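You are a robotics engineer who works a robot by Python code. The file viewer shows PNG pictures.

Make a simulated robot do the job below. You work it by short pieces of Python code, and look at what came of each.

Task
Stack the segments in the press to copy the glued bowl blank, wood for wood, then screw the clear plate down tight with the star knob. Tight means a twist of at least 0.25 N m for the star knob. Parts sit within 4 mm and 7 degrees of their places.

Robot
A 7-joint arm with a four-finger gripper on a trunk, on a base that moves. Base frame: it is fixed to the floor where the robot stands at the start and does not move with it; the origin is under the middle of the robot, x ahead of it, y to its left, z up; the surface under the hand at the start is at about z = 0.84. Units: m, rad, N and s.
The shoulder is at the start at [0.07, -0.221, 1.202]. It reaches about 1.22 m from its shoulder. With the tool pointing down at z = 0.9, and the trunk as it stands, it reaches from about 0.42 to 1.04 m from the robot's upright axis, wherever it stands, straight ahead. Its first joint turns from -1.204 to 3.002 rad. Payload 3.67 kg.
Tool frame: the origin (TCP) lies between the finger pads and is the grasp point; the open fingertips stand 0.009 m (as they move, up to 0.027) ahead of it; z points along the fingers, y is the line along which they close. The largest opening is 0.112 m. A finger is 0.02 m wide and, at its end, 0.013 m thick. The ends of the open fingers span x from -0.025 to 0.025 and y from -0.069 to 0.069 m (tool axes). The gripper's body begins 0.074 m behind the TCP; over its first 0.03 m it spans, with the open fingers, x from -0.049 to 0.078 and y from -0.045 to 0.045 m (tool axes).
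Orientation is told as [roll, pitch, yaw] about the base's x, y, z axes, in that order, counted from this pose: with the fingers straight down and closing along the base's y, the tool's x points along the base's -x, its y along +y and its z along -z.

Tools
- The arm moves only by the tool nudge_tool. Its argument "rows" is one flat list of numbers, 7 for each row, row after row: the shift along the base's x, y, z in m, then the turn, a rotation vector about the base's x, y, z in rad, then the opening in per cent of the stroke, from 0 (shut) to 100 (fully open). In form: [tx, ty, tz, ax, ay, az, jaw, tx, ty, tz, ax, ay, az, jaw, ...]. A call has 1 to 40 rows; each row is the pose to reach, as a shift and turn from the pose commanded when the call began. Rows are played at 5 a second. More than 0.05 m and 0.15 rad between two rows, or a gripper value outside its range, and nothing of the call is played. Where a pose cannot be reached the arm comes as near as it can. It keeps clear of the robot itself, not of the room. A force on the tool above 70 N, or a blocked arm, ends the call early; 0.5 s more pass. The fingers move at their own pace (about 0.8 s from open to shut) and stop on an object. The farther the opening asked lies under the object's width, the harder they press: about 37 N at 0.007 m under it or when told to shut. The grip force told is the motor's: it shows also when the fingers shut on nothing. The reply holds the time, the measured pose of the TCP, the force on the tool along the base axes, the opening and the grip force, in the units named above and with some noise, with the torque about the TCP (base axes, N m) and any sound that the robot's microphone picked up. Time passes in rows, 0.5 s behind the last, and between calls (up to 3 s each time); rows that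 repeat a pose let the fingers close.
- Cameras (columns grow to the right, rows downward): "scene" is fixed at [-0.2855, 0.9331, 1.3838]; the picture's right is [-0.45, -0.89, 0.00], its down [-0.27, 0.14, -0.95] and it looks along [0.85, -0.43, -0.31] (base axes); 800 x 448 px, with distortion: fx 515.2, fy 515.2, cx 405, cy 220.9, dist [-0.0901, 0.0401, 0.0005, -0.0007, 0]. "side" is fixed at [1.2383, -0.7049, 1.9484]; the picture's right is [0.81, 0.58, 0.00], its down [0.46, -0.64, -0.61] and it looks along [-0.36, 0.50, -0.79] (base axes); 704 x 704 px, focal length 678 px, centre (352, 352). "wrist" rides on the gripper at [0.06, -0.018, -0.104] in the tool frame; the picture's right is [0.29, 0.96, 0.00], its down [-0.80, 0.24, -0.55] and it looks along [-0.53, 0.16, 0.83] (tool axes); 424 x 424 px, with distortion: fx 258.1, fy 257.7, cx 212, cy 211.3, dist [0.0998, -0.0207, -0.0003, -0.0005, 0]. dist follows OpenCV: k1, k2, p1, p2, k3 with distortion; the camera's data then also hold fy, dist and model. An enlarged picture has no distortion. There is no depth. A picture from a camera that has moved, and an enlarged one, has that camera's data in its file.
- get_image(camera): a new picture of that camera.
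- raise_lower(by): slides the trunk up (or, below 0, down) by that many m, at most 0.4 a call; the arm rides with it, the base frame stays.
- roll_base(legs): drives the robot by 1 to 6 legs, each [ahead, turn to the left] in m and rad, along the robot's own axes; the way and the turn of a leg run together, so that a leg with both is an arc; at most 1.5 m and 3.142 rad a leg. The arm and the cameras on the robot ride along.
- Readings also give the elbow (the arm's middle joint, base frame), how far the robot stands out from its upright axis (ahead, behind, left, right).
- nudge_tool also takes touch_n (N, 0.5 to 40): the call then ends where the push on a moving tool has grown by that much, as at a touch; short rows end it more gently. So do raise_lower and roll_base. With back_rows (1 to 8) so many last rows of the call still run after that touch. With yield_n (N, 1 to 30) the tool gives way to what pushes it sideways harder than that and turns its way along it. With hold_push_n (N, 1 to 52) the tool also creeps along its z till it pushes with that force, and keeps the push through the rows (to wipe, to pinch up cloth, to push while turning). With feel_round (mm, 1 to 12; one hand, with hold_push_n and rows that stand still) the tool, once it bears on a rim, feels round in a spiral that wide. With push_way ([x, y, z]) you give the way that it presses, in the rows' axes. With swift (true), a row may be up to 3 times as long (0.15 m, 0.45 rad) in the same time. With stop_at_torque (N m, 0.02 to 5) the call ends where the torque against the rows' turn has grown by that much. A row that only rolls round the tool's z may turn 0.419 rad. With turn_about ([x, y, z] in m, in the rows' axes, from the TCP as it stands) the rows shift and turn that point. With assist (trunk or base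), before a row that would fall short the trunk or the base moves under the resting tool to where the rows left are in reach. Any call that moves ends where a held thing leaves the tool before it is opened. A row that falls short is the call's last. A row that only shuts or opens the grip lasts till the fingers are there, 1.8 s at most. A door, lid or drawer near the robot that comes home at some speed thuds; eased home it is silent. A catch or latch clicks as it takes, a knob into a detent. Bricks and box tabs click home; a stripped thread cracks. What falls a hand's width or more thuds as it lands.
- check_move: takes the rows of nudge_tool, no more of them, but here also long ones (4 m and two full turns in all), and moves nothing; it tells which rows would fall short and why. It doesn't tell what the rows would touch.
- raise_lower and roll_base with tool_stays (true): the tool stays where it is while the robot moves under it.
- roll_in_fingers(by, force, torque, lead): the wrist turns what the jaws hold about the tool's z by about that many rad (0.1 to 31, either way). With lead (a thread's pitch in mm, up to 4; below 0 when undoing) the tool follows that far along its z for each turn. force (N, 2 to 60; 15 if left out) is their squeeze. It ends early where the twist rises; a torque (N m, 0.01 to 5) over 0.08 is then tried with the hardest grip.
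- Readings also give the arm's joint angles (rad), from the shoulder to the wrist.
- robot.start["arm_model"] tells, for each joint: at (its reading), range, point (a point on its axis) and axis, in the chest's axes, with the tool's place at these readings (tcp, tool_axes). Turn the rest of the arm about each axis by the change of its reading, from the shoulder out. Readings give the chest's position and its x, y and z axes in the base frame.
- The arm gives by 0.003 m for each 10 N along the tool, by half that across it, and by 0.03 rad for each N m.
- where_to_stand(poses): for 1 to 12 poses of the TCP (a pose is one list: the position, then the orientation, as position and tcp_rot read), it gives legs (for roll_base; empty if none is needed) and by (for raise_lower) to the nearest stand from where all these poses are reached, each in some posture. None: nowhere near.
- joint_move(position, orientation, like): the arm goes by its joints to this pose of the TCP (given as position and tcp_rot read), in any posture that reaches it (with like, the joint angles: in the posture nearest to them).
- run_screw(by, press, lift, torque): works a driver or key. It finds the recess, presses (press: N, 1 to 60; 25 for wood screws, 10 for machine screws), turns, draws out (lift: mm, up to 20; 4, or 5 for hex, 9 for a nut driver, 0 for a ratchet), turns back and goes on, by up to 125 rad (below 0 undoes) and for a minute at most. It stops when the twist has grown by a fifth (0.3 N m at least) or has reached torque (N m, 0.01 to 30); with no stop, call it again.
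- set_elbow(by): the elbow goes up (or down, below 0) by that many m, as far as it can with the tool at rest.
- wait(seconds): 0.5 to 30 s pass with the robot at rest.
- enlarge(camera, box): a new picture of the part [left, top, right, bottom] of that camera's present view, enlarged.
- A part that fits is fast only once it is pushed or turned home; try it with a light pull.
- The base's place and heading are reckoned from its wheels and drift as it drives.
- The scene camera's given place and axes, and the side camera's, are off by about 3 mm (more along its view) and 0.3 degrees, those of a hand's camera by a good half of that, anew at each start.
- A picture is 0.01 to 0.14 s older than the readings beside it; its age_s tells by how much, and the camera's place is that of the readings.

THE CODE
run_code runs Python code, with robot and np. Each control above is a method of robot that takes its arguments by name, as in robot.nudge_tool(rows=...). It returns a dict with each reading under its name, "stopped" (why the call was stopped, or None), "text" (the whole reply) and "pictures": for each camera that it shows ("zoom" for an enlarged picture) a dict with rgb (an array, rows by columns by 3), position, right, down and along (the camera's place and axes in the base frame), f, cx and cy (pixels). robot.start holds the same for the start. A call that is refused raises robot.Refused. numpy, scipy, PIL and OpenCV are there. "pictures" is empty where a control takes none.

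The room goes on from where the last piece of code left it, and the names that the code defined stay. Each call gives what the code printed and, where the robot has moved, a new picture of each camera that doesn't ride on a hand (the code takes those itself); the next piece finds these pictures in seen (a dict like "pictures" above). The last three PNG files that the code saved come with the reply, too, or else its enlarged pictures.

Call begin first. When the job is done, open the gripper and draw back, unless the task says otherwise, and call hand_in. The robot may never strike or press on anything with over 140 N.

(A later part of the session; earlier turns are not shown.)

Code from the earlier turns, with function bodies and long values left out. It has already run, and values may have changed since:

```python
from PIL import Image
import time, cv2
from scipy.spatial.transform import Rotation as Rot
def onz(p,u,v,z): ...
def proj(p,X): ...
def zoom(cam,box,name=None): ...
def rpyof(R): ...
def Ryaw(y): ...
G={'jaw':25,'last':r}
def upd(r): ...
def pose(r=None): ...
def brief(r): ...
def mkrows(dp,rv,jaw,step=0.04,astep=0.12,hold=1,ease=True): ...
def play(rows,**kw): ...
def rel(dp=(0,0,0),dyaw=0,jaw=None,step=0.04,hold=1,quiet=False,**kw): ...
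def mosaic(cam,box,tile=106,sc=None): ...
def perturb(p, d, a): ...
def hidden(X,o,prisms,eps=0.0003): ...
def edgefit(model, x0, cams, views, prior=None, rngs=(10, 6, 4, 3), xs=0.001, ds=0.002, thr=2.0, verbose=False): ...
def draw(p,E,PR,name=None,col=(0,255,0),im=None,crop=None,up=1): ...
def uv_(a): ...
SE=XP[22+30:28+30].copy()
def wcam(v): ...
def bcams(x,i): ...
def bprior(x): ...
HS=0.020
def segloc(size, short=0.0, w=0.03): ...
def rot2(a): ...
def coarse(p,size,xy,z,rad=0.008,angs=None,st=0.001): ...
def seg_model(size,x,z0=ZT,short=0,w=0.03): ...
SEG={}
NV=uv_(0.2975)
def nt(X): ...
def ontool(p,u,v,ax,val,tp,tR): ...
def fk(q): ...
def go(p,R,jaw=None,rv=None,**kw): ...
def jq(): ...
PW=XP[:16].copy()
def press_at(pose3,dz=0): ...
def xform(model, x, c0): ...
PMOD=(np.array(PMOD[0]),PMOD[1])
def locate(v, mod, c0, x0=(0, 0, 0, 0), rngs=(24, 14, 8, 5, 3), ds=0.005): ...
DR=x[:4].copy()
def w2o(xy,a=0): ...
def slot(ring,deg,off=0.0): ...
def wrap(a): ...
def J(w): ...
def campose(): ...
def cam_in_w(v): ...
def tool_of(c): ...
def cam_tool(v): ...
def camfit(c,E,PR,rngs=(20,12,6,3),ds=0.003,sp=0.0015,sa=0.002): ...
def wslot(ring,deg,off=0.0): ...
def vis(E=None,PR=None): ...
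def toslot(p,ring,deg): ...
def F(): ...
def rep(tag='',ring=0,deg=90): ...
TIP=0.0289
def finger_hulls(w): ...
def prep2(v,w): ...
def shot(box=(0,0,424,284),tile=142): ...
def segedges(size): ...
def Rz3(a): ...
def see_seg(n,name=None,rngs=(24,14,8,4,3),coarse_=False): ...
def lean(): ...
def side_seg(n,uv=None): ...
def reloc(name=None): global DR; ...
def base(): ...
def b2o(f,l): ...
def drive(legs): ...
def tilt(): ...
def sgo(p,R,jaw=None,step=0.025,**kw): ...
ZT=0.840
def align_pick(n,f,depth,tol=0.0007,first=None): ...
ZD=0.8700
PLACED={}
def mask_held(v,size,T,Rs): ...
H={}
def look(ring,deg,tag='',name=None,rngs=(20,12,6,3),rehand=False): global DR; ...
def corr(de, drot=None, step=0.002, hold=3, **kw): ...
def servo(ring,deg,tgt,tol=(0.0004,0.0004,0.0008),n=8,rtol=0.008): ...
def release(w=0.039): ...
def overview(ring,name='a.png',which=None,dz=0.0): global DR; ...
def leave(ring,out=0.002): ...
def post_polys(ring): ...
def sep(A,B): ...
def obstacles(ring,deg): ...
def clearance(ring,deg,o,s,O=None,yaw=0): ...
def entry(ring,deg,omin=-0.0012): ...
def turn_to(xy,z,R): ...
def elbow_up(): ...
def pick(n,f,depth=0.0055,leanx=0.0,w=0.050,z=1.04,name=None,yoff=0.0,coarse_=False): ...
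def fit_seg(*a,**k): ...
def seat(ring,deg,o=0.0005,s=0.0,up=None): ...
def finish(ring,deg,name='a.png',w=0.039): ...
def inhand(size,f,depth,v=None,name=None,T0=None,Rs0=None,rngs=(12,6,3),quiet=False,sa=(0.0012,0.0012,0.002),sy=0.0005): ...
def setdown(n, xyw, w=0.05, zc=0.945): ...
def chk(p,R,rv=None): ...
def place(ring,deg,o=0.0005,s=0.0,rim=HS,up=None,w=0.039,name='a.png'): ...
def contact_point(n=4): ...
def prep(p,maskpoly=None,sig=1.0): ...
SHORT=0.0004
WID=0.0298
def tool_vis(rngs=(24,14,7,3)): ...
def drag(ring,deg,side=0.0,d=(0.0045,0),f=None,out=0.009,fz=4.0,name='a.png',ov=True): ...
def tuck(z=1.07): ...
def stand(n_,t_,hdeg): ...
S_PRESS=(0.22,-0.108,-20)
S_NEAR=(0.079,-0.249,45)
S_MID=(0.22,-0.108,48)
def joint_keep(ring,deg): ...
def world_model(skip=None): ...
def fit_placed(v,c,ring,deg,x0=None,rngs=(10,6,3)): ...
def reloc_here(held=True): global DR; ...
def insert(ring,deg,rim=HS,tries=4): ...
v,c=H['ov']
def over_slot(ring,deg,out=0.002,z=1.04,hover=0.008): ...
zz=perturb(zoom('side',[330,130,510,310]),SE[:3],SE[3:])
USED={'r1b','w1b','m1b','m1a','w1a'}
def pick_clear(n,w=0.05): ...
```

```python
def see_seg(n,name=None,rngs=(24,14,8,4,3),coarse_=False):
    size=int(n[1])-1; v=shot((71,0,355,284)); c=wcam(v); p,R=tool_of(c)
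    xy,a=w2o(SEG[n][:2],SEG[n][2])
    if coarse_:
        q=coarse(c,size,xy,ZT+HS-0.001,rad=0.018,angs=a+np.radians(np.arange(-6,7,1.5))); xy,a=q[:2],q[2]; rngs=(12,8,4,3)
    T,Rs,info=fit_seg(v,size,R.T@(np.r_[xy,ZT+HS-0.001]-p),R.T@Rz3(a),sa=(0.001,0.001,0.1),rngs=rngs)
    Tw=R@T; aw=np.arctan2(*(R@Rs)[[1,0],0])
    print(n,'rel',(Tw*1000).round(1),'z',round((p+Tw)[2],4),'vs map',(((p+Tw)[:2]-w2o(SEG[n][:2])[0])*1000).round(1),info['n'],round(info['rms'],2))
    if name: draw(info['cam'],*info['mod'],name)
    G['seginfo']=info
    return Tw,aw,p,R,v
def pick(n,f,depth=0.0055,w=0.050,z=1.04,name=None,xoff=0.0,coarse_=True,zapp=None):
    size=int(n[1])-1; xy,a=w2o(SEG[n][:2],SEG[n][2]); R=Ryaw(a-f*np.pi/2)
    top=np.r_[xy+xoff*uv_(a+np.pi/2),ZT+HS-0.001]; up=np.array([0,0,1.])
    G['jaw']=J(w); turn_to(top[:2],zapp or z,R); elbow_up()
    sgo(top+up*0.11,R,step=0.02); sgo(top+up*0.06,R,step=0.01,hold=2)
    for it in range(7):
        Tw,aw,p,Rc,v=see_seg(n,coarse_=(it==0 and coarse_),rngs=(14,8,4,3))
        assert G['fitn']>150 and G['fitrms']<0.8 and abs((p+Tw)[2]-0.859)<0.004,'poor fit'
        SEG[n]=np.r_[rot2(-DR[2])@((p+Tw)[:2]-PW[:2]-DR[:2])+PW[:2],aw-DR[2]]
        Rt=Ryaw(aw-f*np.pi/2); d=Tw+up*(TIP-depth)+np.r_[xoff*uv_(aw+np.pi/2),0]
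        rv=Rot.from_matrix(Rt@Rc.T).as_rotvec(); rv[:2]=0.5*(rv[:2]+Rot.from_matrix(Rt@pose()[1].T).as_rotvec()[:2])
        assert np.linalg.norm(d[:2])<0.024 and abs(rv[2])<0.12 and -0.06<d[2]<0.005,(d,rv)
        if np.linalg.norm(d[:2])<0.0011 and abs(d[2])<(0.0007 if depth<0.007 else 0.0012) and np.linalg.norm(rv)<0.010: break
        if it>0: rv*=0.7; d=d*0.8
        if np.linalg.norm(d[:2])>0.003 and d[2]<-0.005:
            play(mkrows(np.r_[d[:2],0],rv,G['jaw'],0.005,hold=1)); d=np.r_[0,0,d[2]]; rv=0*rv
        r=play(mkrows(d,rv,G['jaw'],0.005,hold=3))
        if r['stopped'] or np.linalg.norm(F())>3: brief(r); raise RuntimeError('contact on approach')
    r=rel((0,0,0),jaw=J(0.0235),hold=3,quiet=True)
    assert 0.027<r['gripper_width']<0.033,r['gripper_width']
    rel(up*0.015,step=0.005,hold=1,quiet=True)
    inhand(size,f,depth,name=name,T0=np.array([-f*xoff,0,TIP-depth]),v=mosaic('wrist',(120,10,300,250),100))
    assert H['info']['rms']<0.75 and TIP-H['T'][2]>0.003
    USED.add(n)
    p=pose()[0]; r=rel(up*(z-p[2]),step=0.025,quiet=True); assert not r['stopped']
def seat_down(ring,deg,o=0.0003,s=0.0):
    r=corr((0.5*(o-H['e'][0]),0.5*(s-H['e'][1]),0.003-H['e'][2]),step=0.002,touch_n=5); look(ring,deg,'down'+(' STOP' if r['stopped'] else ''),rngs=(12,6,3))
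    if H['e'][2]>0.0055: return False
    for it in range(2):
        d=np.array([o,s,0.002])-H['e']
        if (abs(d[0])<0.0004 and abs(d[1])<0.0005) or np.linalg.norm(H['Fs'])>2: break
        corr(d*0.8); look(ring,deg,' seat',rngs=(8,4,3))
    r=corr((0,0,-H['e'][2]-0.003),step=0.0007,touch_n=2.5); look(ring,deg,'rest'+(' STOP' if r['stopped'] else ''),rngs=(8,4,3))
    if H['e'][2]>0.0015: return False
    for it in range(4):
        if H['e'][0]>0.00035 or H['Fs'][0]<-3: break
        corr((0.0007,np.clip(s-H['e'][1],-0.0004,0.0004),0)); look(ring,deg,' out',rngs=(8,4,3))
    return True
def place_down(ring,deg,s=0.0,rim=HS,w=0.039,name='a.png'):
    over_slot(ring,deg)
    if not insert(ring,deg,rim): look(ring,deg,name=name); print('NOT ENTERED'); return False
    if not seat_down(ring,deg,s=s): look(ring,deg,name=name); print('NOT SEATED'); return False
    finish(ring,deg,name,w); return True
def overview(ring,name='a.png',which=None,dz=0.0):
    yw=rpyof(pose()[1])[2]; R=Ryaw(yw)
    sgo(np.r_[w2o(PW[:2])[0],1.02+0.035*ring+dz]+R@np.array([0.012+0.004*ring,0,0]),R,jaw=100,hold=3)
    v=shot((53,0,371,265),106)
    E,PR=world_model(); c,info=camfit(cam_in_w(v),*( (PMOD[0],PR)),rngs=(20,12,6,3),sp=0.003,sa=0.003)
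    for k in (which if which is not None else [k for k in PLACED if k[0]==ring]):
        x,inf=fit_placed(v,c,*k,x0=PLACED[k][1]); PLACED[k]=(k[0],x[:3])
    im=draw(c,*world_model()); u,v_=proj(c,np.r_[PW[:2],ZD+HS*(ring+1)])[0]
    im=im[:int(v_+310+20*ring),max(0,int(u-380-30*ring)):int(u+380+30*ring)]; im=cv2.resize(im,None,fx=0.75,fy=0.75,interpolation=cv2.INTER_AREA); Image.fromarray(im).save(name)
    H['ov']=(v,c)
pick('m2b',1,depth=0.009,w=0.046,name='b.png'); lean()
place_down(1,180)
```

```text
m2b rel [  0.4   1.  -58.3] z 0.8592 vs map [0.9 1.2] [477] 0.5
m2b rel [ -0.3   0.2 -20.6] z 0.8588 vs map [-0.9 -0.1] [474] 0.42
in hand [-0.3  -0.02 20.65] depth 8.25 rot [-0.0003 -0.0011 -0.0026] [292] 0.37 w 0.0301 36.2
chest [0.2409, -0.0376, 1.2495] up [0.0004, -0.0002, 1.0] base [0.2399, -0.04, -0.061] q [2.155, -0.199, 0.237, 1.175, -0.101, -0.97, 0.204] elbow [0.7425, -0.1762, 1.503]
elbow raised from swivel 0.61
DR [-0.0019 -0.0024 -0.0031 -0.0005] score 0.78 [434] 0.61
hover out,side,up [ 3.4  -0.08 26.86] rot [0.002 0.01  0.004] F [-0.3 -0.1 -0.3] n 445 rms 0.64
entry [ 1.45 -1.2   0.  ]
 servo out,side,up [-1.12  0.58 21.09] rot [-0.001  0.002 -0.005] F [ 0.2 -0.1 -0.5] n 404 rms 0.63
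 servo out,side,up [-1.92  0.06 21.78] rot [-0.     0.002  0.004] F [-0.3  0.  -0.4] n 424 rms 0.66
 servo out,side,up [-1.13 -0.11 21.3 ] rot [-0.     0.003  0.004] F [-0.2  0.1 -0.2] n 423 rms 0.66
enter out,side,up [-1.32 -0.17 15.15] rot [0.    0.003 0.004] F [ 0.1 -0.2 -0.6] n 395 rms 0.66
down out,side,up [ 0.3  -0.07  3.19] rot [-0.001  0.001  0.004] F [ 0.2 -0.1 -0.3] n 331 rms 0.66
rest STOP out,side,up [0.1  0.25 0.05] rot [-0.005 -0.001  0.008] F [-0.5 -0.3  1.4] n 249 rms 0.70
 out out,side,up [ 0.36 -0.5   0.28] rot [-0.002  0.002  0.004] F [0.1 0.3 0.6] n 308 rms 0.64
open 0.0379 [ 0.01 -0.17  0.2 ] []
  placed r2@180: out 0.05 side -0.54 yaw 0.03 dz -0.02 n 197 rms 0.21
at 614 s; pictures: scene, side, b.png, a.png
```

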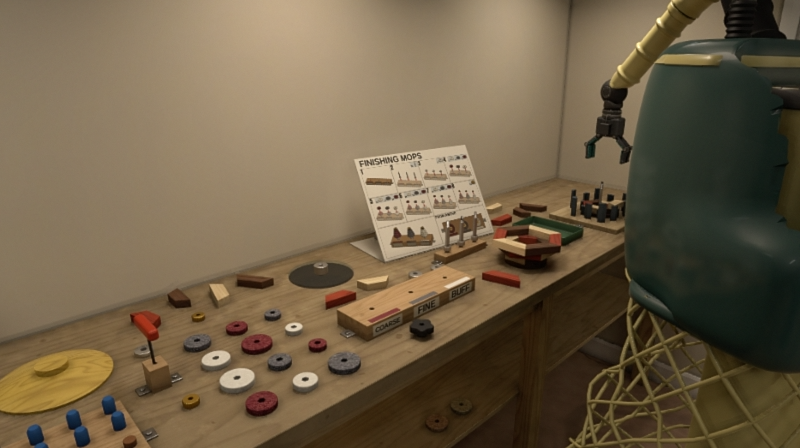

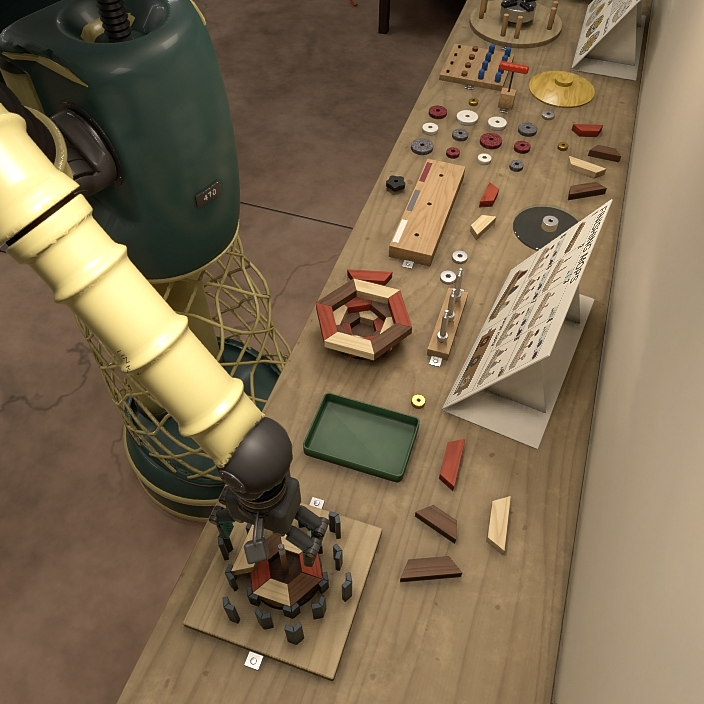

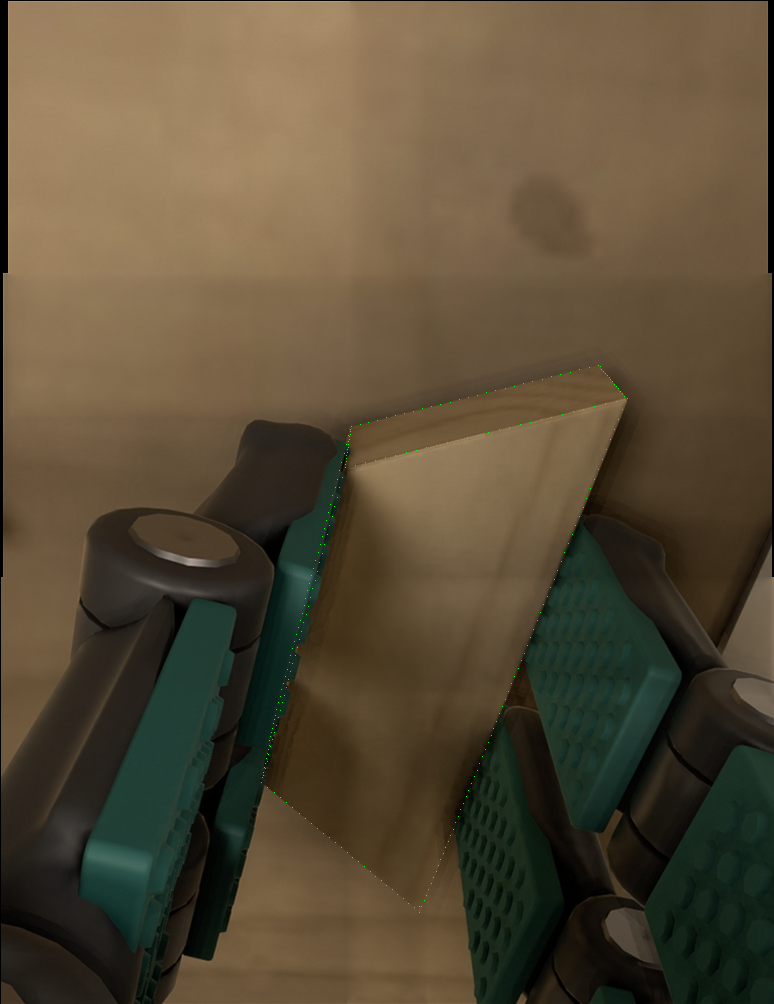

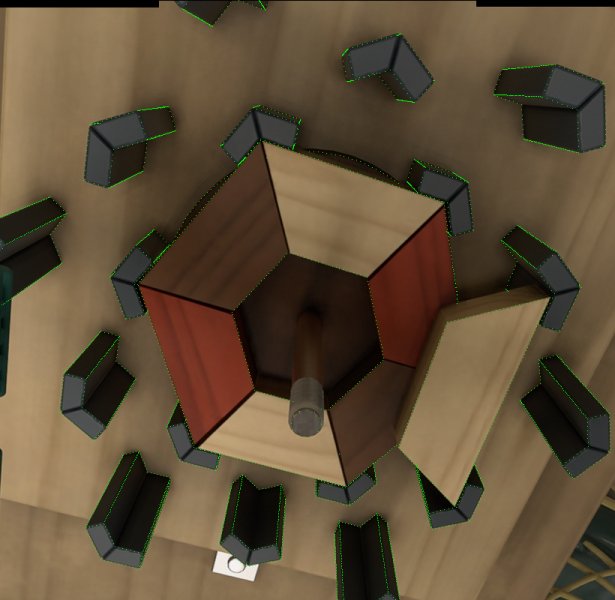

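```python
pick('w2b',-1,depth=0.009,w=0.046,xoff=0.003)
if place_down(1,240,s=-0.0002):
    drag(1,180,side=-0.002,d=(0.004,0.0012))
```

```text
w2b rel [ -1.8   1.5 -62.7] z 0.8576 vs map [0.6 3.4] [486] 0.57
w2b rel [ -3.5  -0.3 -20.2] z 0.8583 vs map [ 1.1 -2.2] [502] 0.59
in hand [ 2.97 -0.06 19.37] depth 9.53 rot [-0.0008  0.0001  0.0007] [258] 0.46 w 0.0299 36.1
DR [-0.0012 -0.0027 -0.0048  0.0004] score 0.79 [465] 0.52
hover out,side,up [ 2.67 -0.44 27.22] rot [ 0.005 -0.002 -0.003] F [ 0.  -0.4 -0.2] n 573 rms 0.62
entry [ 0.91 -1.    0.5 ]
 servo out,side,up [-1.22  1.25 21.78] rot [ 0.005  0.001 -0.003] F [-0.2  0.3 -0.5] n 496 rms 0.58
 servo out,side,up [-1.04  0.85 21.35] rot [-0.    -0.    -0.002] F [-0.2  0.  -0.2] n 491 rms 0.59
enter out,side,up [-0.89  0.44 15.21] rot [-0.    -0.    -0.002] F [ 0.1 -0.5 -0.2] n 460 rms 0.59
down out,side,up [-0.96  0.59  3.49] rot [ 0.001 -0.001 -0.003] F [ 0.2  0.2 -0.6] n 408 rms 0.59
 seat out,side,up [ 0.04 -0.38  2.01] rot [ 0.001 -0.002 -0.003] F [ 0.1 -0.  -0.4] n 397 rms 0.58
rest STOP out,side,up [0.21 0.15 0.39] rot [ 0.001 -0.    -0.003] F [-1.3  0.4  1.7] n 392 rms 0.58
 out out,side,up [ 0.19 -0.48  0.32] rot [ 0.001 -0.002 -0.004] F [-0.1  0.6  0.8] n 392 rms 0.56
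 out out,side,up [ 0.62 -0.59  0.3 ] rot [ 0.003 -0.002 -0.001] F [-2.3 -0.2  1. ] n 399 rms 0.57
open 0.0381 [0.14 0.4  0.02] []
  placed r2@180: out 0.15 side -0.55 yaw 0.16 dz 0.35 n 163 rms 0.27
  placed r2@240: out 0.88 side -0.24 yaw 0.08 dz -0.10 n 163 rms 0.23
t 666.6 pos [0.8644, -0.4709, 0.9379] rot [-0.083, -0.003, -1.276] F [0.2, 0.2, 0.8] T [0.02, 0.03, 0.0] w 0.0017 gf 0.0 stop stopped in row 9: the force on the tool changed by as much as was asked; the commanded pose now lies on the row's line, as far along as the tool got {}
drag [3.58 0.48] F [-0.05  0.28  3.04] [-1.4 -0.5  3.6]
  placed r2@180: out 0.70 side -0.32 yaw 0.05 dz -0.13 n 163 rms 0.18
  placed r2@240: out 0.86 side -0.38 yaw 0.07 dz -0.15 n 163 rms 0.27
at 677 s; pictures: scene, side, a.png
```

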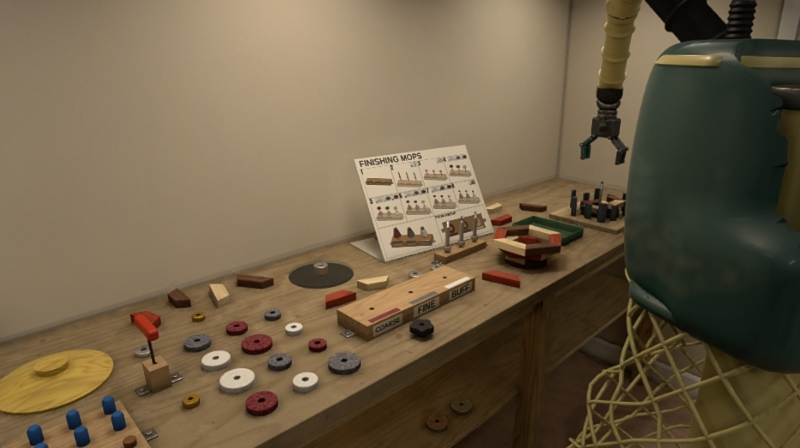

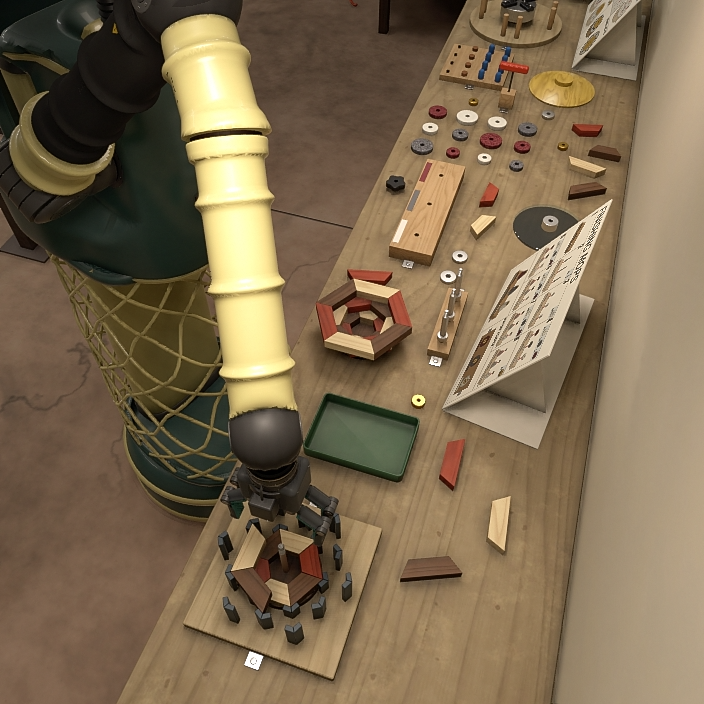

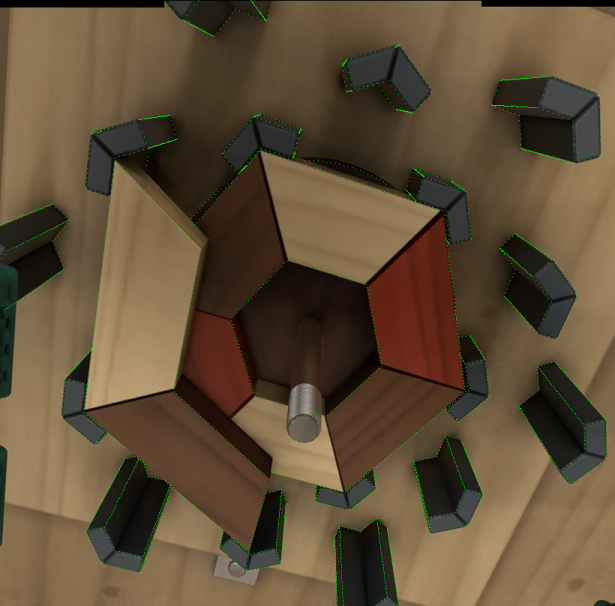

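```python
CL=0.0007
stand(*S_MID); pick('r2a',1,depth=0.009,w=0.048,xoff=0.003)
stand(*S_PRESS); place_down(1,300,s=-0.0003); lean()
```

```text
base [0.2403, -0.04, 1.142] nt [ 0.218  -0.1087] stop None
r2a rel [ -4.3   9.5 -60.4] z 0.859 vs map [-4.6  7.4] [484] 0.49
r2a rel [ -1.    3.4 -20.4] z 0.8583 vs map [ 0.2 -0.1] [484] 0.46
in hand [-2.75  0.02 20.3 ] depth 8.6 rot [ 0.0003  0.0006 -0.0034] [291] 0.46 w 0.0299 36.5
base [0.2385, -0.0389, -0.057] nt [ 0.2166 -0.1071] stop None
DR [-0.004  -0.007  -0.0102  0.0003] score 0.81 [419] 0.61
hover out,side,up [ 1.59  0.64 27.02] rot [-0.001 -0.002  0.002] F [0.4 0.1 0. ] n 411 rms 0.61
entry [ 1.09 -0.8   0.3 ]
 servo out,side,up [-0.97  0.59 21.37] rot [-0.002 -0.003  0.003] F [-0.3 -0.1 -0.5] n 410 rms 0.61
enter out,side,up [-0.99 -0.36 14.97] rot [-0.001 -0.002  0.001] F [ 0.1  0.2 -0.2] n 365 rms 0.63
down out,side,up [ 0.04 -0.02  2.93] rot [-0.002 -0.002  0.003] F [-0.1  0.1 -0.6] n 297 rms 0.62
rest STOP out,side,up [-0.16  0.4   0.12] rot [-0.002 -0.002  0.003] F [0.5 0.1 1.1] n 288 rms 0.63
 out out,side,up [ 0.24 -0.58  0.1 ] rot [-0.002 -0.002  0.003] F [-0.2  0.5  1.6] n 258 rms 0.59
 out out,side,up [ 0.27 -0.62  0.09] rot [-0.002 -0.002  0.003] F [-0.1  0.4  1.2] n 263 rms 0.60
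 out out,side,up [0.71 0.31 0.45] rot [-0.    -0.001  0.002] F [-3.3 -0.4  1.2] n 277 rms 0.62
open 0.0379 [-0.38  0.56 -0.02] []
  placed r2@180: out 0.71 side -0.46 yaw 0.11 dz -0.10 n 163 rms 0.14
  placed r2@240: out 0.73 side - yaw 0.05 dz -0.09 n 129 rms 0.13
  placed r2@300: out 0.59 side 0.42 yaw 0.03 dz 0.05 n 163 rms 0.21
chest [0.2391, -0.0373, 1.2475] up [0.0, -0.0002, 1.0] base [0.2385, -0.0389, -0.055] q [2.372, -0.222, -0.51, 1.838, 0.73, -0.801, 1.47] elbow [0.6818, -0.1859, 1.5941]
at 736 s; pictures: scene, side, a.png
```

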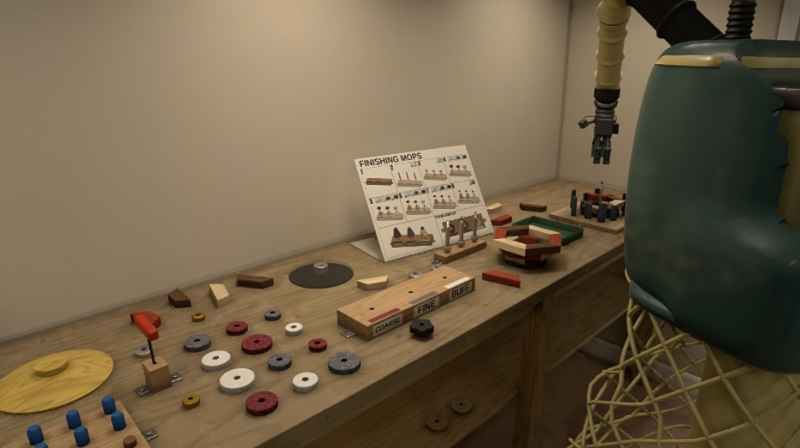

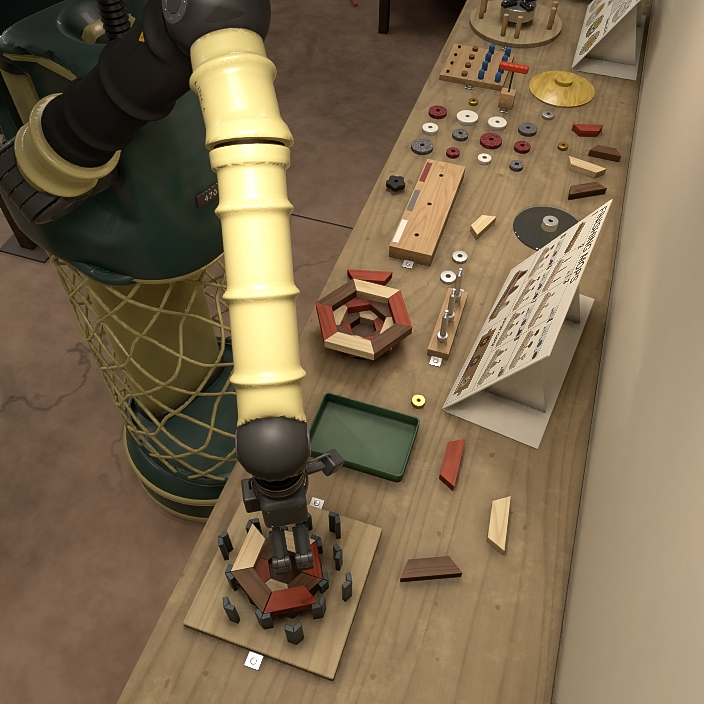

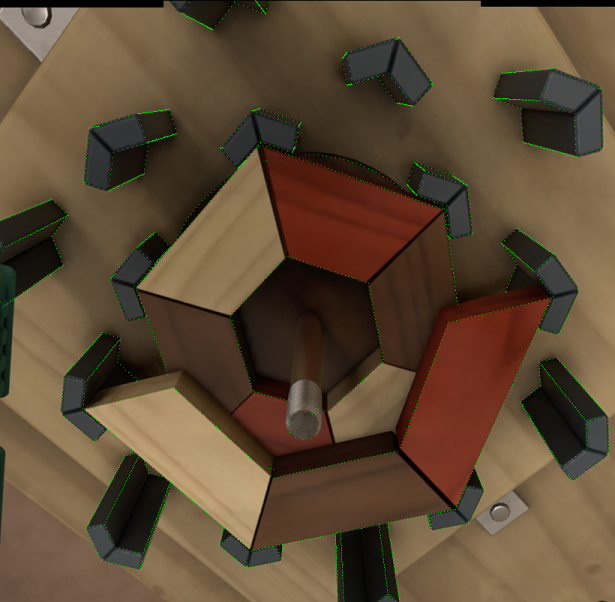

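```python
stand(*S_MID); pick('m2a',-1,depth=0.009,w=0.048,xoff=0.003)
stand(*S_PRESS); place_down(1,0,s=-0.0003); lean()
```

```text
base [0.2392, -0.0357, 1.128] nt [ 0.2182 -0.1042] stop None
m2a rel [ -1.9   3.4 -60.2] z 0.858 vs map [-1.4  6.7] [500] 0.66
m2a rel [ -1.1  -2.9 -20.4] z 0.858 vs map [-1.6  0.2] [500] 0.48
in hand [ 2.19 -0.14 19.59] depth 9.31 rot [ 0.001  -0.0026 -0.0005] [257] 0.43 w 0.03 35.9
base [0.238, -0.0346, -0.054] nt [ 0.2174 -0.1028] stop None
elbow raised from swivel 0.76
DR [-0.0025 -0.0039 -0.0091  0.0001] score 0.76 [397] 0.52
hover out,side,up [ 4.21  0.61 26.15] rot [ 0.005  0.003 -0.004] F [-0.6  0.2 -0.3] n 408 rms 0.62
entry [0.69 0.   0.3 ]
 servo out,side,up [ 0.37 -0.47 21.97] rot [ 0.005  0.002 -0.004] F [-0.2 -0.4 -0.3] n 368 rms 0.62
 servo out,side,up [-0.22  0.55 22.02] rot [-0.003  0.005 -0.003] F [ 0.  -0.  -0.5] n 372 rms 0.61
enter out,side,up [-0.37  0.62 15.17] rot [-0.002  0.006 -0.004] F [-0.   0.2 -0.5] n 347 rms 0.62
down out,side,up [ 0.18 -0.4   2.3 ] rot [-0.002  0.006 -0.005] F [ 0.1 -0.1 -0.4] n 319 rms 0.61
rest STOP out,side,up [ 0.09 -0.31  0.25] rot [-0.     0.007 -0.005] F [ 0.6 -0.7  1.4] n 312 rms 0.61
 out out,side,up [ 0.55 -0.22  0.65] rot [-0.002  0.007 -0.005] F [-0.5 -0.3 -0.3] n 321 rms 0.63
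open 0.0381 [ 0.19  0.   -0.18] []
  placed r2@180: out 0.55 side -0.47 yaw 0.03 dz -0.12 n 163 rms 0.15
  placed r2@240: out 0.68 side - yaw -0.08 dz -0.02 n 129 rms 0.45
  placed r2@300: out 0.48 side - yaw 0.03 dz -0.25 n 129 rms 0.24
  placed r2@0: out 0.56 side 0.30 yaw -0.02 dz -0.11 n 163 rms 0.20
chest [0.2396, -0.0382, 1.2482] up [-0.0001, -0.0005, 1.0] base [0.2381, -0.0346, -0.054] q [2.531, 0.4, -0.012, 1.838, -0.496, -0.712, -1.775] elbow [0.5929, -0.4831, 1.6158]
at 797 s; pictures: scene, side, a.png
```

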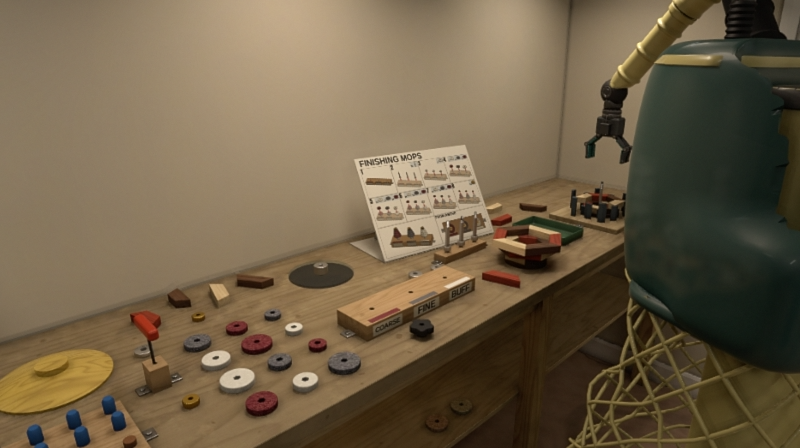

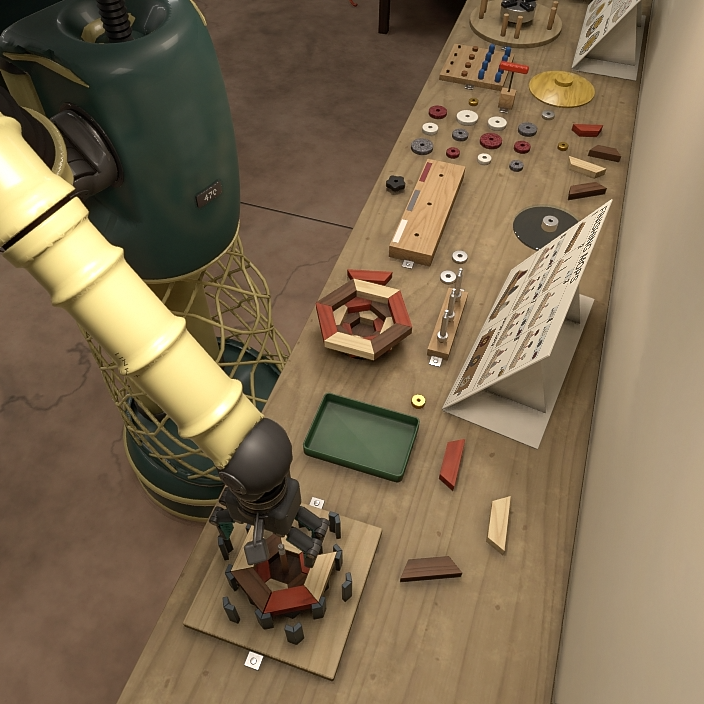

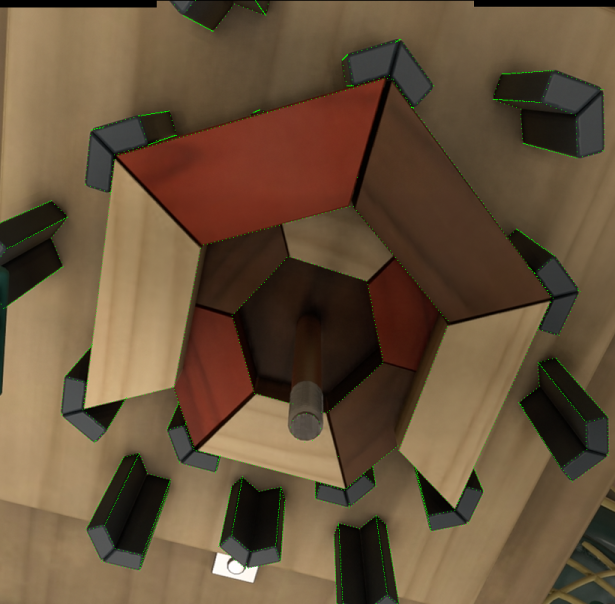

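```python
drag(1,300,d=(0.002,-0.004),ov=False); drag(1,0,side=0.002,d=(0.002,-0.004),ov=False); drag(1,180,side=-0.002,d=(0.002,0.004))
S_FAR=(0.21,0.2,40)
stand(*S_FAR); pick('r2b',1,depth=0.009,w=0.048,xoff=-0.003,name='b.png'); lean()
```

```text
t 807.6 pos [0.9705, -0.499, 0.9384] rot [-0.081, -0.002, 0.816] F [-0.6, 0.8, 0.8] T [-0.02, 0.03, 0.01] w 0.003 gf 0.0 stop stopped in row 10: the force on the tool changed by as much as was asked; the commanded pose now lies on the row's line, as far along as the tool got {}
drag [ 1.49 -3.19] F [-0.97  1.13  3.39] [-1.1  1.6  3.2]
t 825.4 pos [0.9839, -0.4359, 0.9387] rot [-0.076, -0.001, 1.859] F [0.5, -0.1, 0.7] T [0.03, 0.03, -0.03] w 0.003 gf 0.1 stop stopped in row 10: the force on the tool changed by as much as was asked; the commanded pose now lies on the row's line, as far along as the tool got {}
drag [ 1.94 -3.42] F [0.05 0.72 3.57] [-1.5  1.8  3.9]
t 843.5 pos [0.8636, -0.4723, 0.9383] rot [0.078, 0.0, 1.863] F [1.2, 0.5, 0.8] T [-0.02, 0.0, 0.0] w 0.0029 gf 0.0 stop stopped in row 9: the force on the tool changed by as much as was asked; the commanded pose now lies on the row's line, as far along as the tool got {}
drag [2.27 3.25] F [ 1.23 -0.22  3.64] [-1.2 -1.6  3.6]
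  placed r2@180: out 0.55 side 0.07 yaw 0.02 dz -0.12 n 163 rms 0.14
  placed r2@240: out 0.65 side - yaw -0.13 dz -0.03 n 129 rms 0.46
  placed r2@300: out 0.36 side - yaw -0.05 dz -0.24 n 129 rms 0.25
  placed r2@0: out 0.51 side -0.59 yaw -0.06 dz -0.11 n 163 rms 0.20
base [0.161, 0.2541, 0.938] nt [0.2284 0.1957] stop None
r2b rel [  9.2  -5.1 -61.1] z 0.8587 vs map [12.3 -4.9] [303] 0.22
r2b rel [ -2.8  -1.7 -20.4] z 0.8591 vs map [-0.6  1.1] [481] 0.46
in hand [ 3.68 -0.1  20.23] depth 8.67 rot [-0.0012 -0.0012 -0.0024] [315] 0.48 w 0.0299 36.8
chest [0.1561, 0.2535, 1.2464] up [0.0004, 0.0001, 1.0] base [0.1611, 0.2542, 0.938] q [2.023, -0.229, -0.264, 0.942, 0.379, -1.126, 0.316] elbow [0.5648, 0.6292, 1.4391]
at 885 s; pictures: scene, side, a.png, b.png
```

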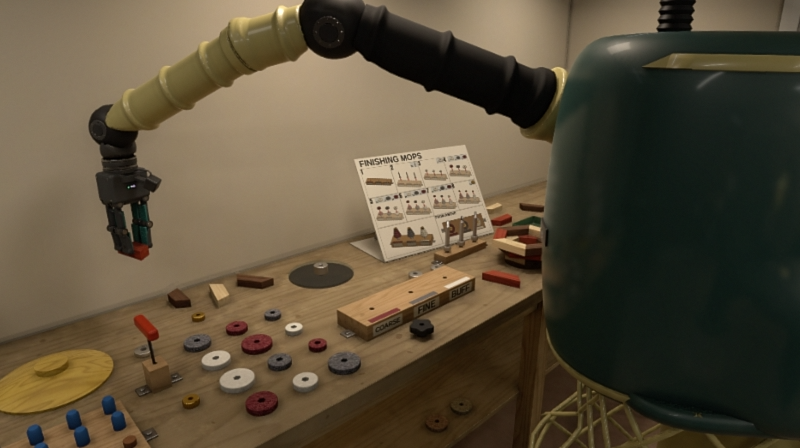

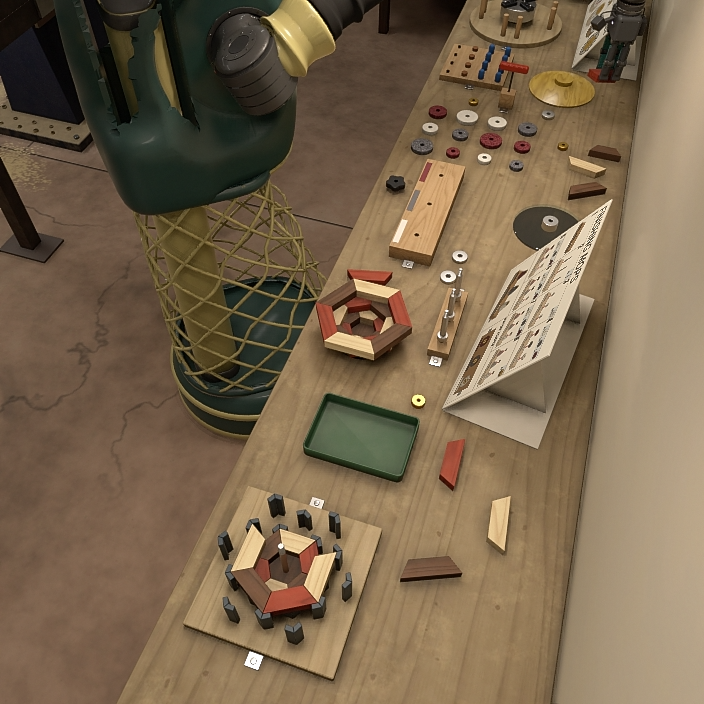

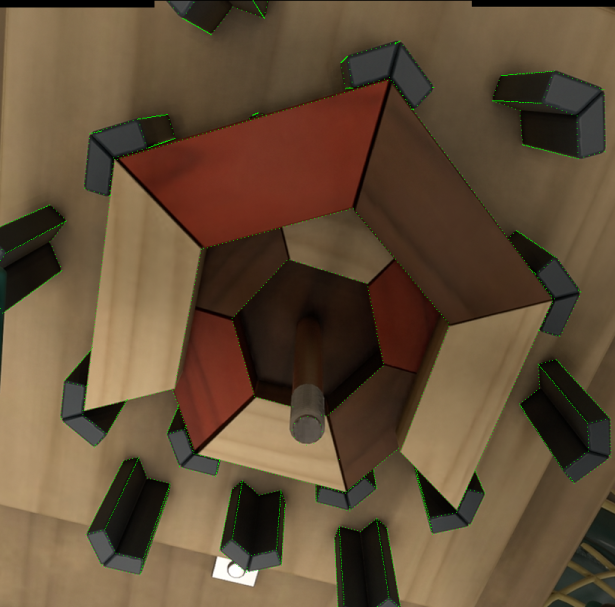

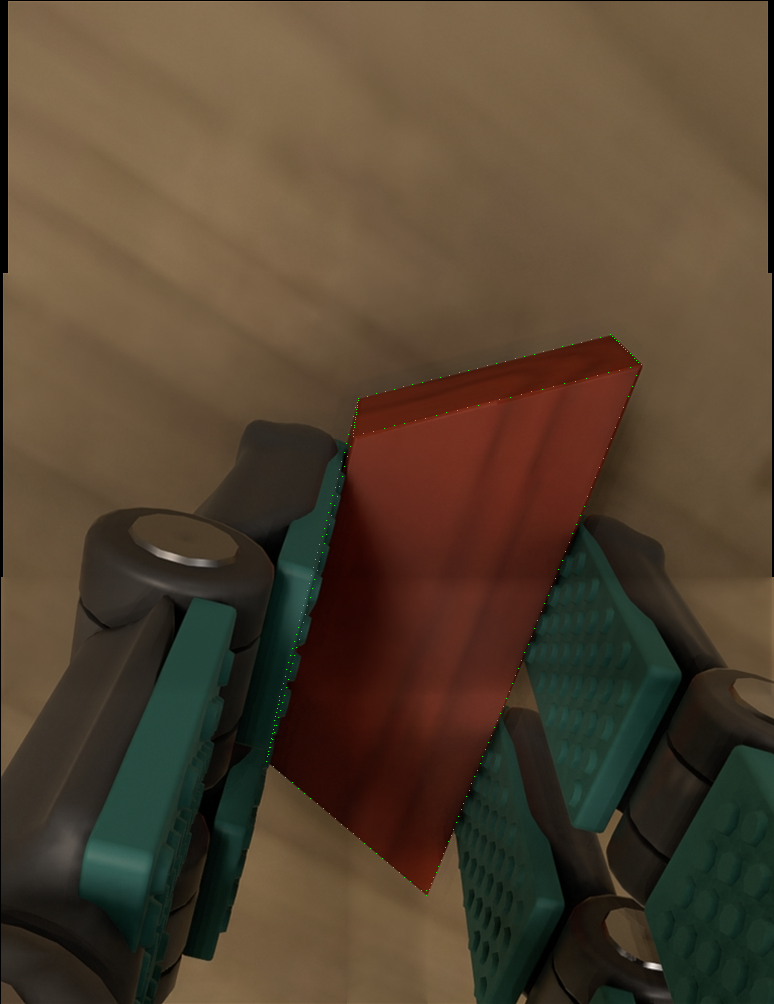

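```python
stand(*S_PRESS); place_down(1,120,s=0.0004); lean()
```

```text
base [0.2424, -0.0332, -0.059] nt [ 0.222  -0.1028] stop None
DR [-0.0123 -0.0162 -0.0265  0.0002] score 0.71 [295] 0.56
hover out,side,up [ 2.45 -1.5  28.48] rot [-0.     0.002  0.001] F [-0.2 -0.   0.1] n 338 rms 0.57
entry [ 0.89 -0.4  -0.3 ]
 servo out,side,up [-0.71 -0.21 21.53] rot [-0.001  0.002  0.001] F [-0.2  0.2 -0.2] n 312 rms 0.60
enter out,side,up [-0.76 -0.61 14.36] rot [-0.001  0.002  0.001] F [-0.   0.1 -0.3] n 298 rms 0.62
down out,side,up [-0.28 -0.14  3.44] rot [-0.001  0.003  0.002] F [ 0.1  0.1 -0.1] n 276 rms 0.59
 seat out,side,up [0.35 0.28 2.17] rot [-0.002  0.003  0.002] F [-0.1 -0.3 -0.2] n 255 rms 0.59
rest STOP out,side,up [-0.21  0.82 -0.1 ] rot [-0.001  0.002  0.002] F [1.2 0.7 1.5] n 230 rms 0.58
 out out,side,up [ 0.46  0.45 -0.13] rot [-0.002  0.003  0.003] F [-0.6  0.7  1.2] n 238 rms 0.60
open 0.0377 [ 0.08 -0.37  0.43] []
  placed r2@180: out 0.56 side - yaw 0.10 dz 0.24 n 129 rms 0.19
  placed r2@240: out 0.37 side - yaw 0.01 dz -0.27 n 129 rms 0.34
  placed r2@300: out 0.62 side - yaw 0.10 dz 0.08 n 129 rms 0.21
  placed r2@0: out 0.58 side -0.52 yaw 0.15 dz -0.07 n 163 rms 0.15
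  placed r2@120: out 0.67 side 0.27 yaw -0.02 dz -0.18 n 163 rms 0.19
chest [0.2405, -0.0343, 1.2487] up [0.0001, -0.0003, 1.0] base [0.2424, -0.0332, -0.059] q [2.56, 0.34, -0.103, 1.892, -0.377, -0.654, -0.824] elbow [0.586, -0.4518, 1.638]
at 925 s; pictures: scene, side, a.png
```

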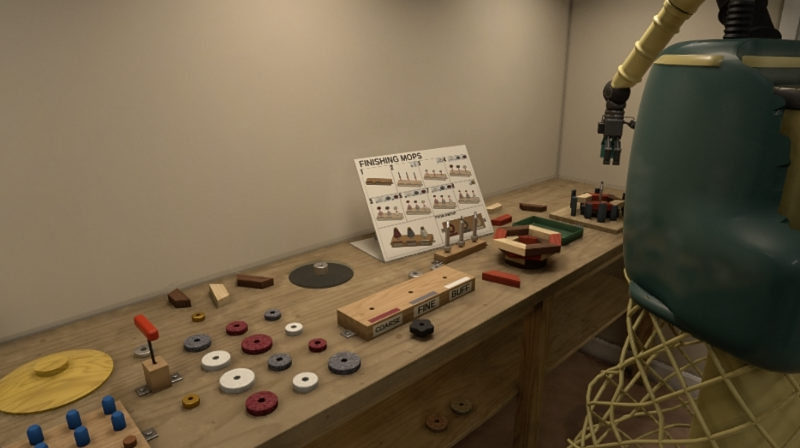

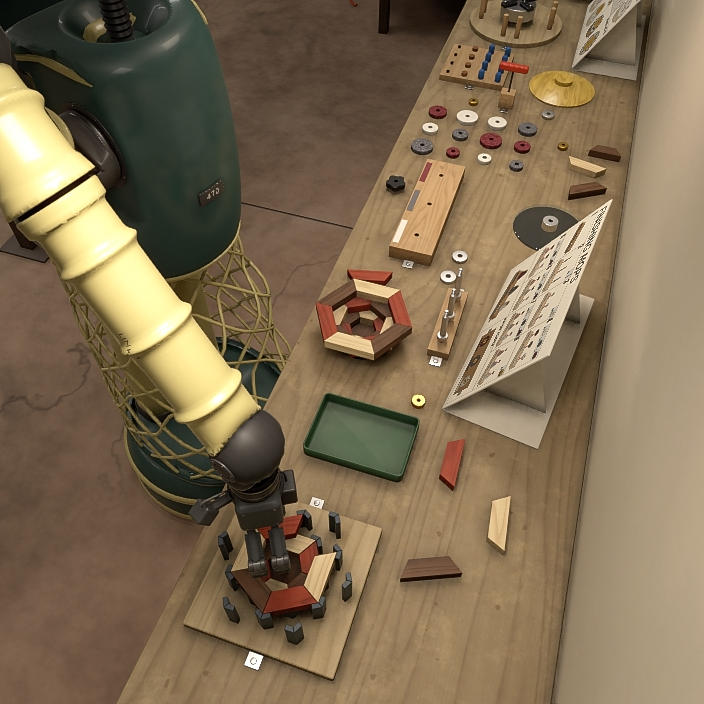

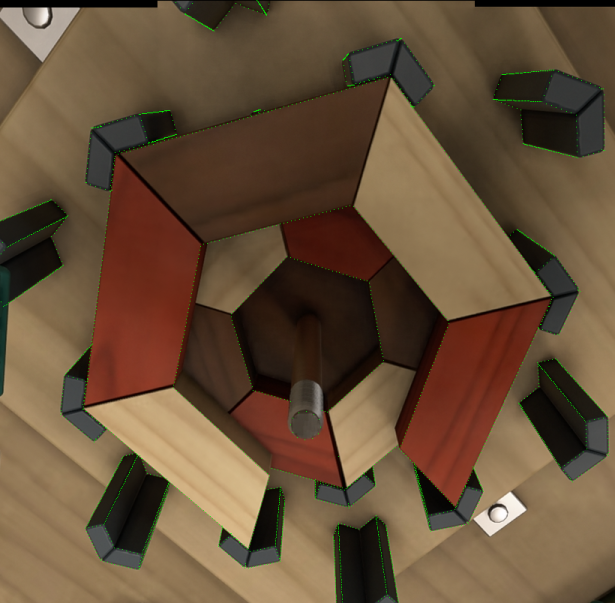

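```python
def presee(n,f,back=0.04,name=None):
    size=int(n[1])-1; xy,a=w2o(SEG[n][:2],SEG[n][2]); R=Ryaw(a-f*np.pi/2); nv=rot2(DR[2])@NV
    G['jaw']=J(0.075); turn_to(xy-back*nv,1.04,R); elbow_up(); sgo(np.r_[xy-back*nv,0.975],R,step=0.02,hold=2)
    v=shot((71,0,355,284)); c=wcam(v); p,Rc=tool_of(c)
    q=coarse(c,size,xy,ZT+HS-0.001,rad=0.03,angs=a+np.radians(np.arange(-4.5,5,1.5)))
    T,Rs,info=fit_seg(v,size,Rc.T@(np.r_[q[:2],ZT+HS-0.001]-p),Rc.T@Rz3(q[2]),sp=(0.002,)*3,sa=(0.001,0.001,0.1),rngs=(10,6,3))
    Tw=p+Rc@T; aw=np.arctan2(*(Rc@Rs)[[1,0],0]); print(n,'presee',((Tw[:2]-xy)*1000).round(1),Tw[2].round(4),round(wrap(aw-a),3),info['n'],round(info['rms'],2))
    if name: draw(info['cam'],*info['mod'],name)
    assert info['n'][0]>200 and info['rms']<0.7 and abs(Tw[2]-0.859)<0.005
    old=SEG[n].copy(); SEG[n]=np.r_[rot2(-DR[2])@(Tw[:2]-PW[:2]-DR[:2])+PW[:2],aw-DR[2]]; G['loff']=SEG[n][:2]-old[:2]
stand(*S_FAR); presee('w2a',-1)
pick('w2a',-1,depth=0.008,w=0.048,zapp=0.975,z=0.97,coarse_=False,name='a.png'); lean()
```

```text
base [0.1362, 0.2497, 0.989] nt [0.2034 0.1988] stop None
w2a presee [-4.1  3.6] 0.8597 0.004 [533] 0.57
w2a rel [  1.    0.3 -60. ] z 0.8593 vs map [0.2 1.4] [505] 0.55
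w2a rel [ -0.5   0.4 -21.9] z 0.8577 vs map [-0.5 -0.9] [500] 0.48
in hand [ 0.19 -0.09 22.11] depth 6.79 rot [-0.0004  0.0008  0.0002] [255] 0.44 w 0.0304 36.3
chest [0.1374, 0.249, 1.25] up [0.0001, -0.0002, 1.0] base [0.1362, 0.2497, 0.989] q [1.983, -0.037, -0.244, 1.021, 0.286, -0.99, 0.504] elbow [0.6222, 0.6033, 1.4272]
at 958 s; pictures: scene, side, a.png
```

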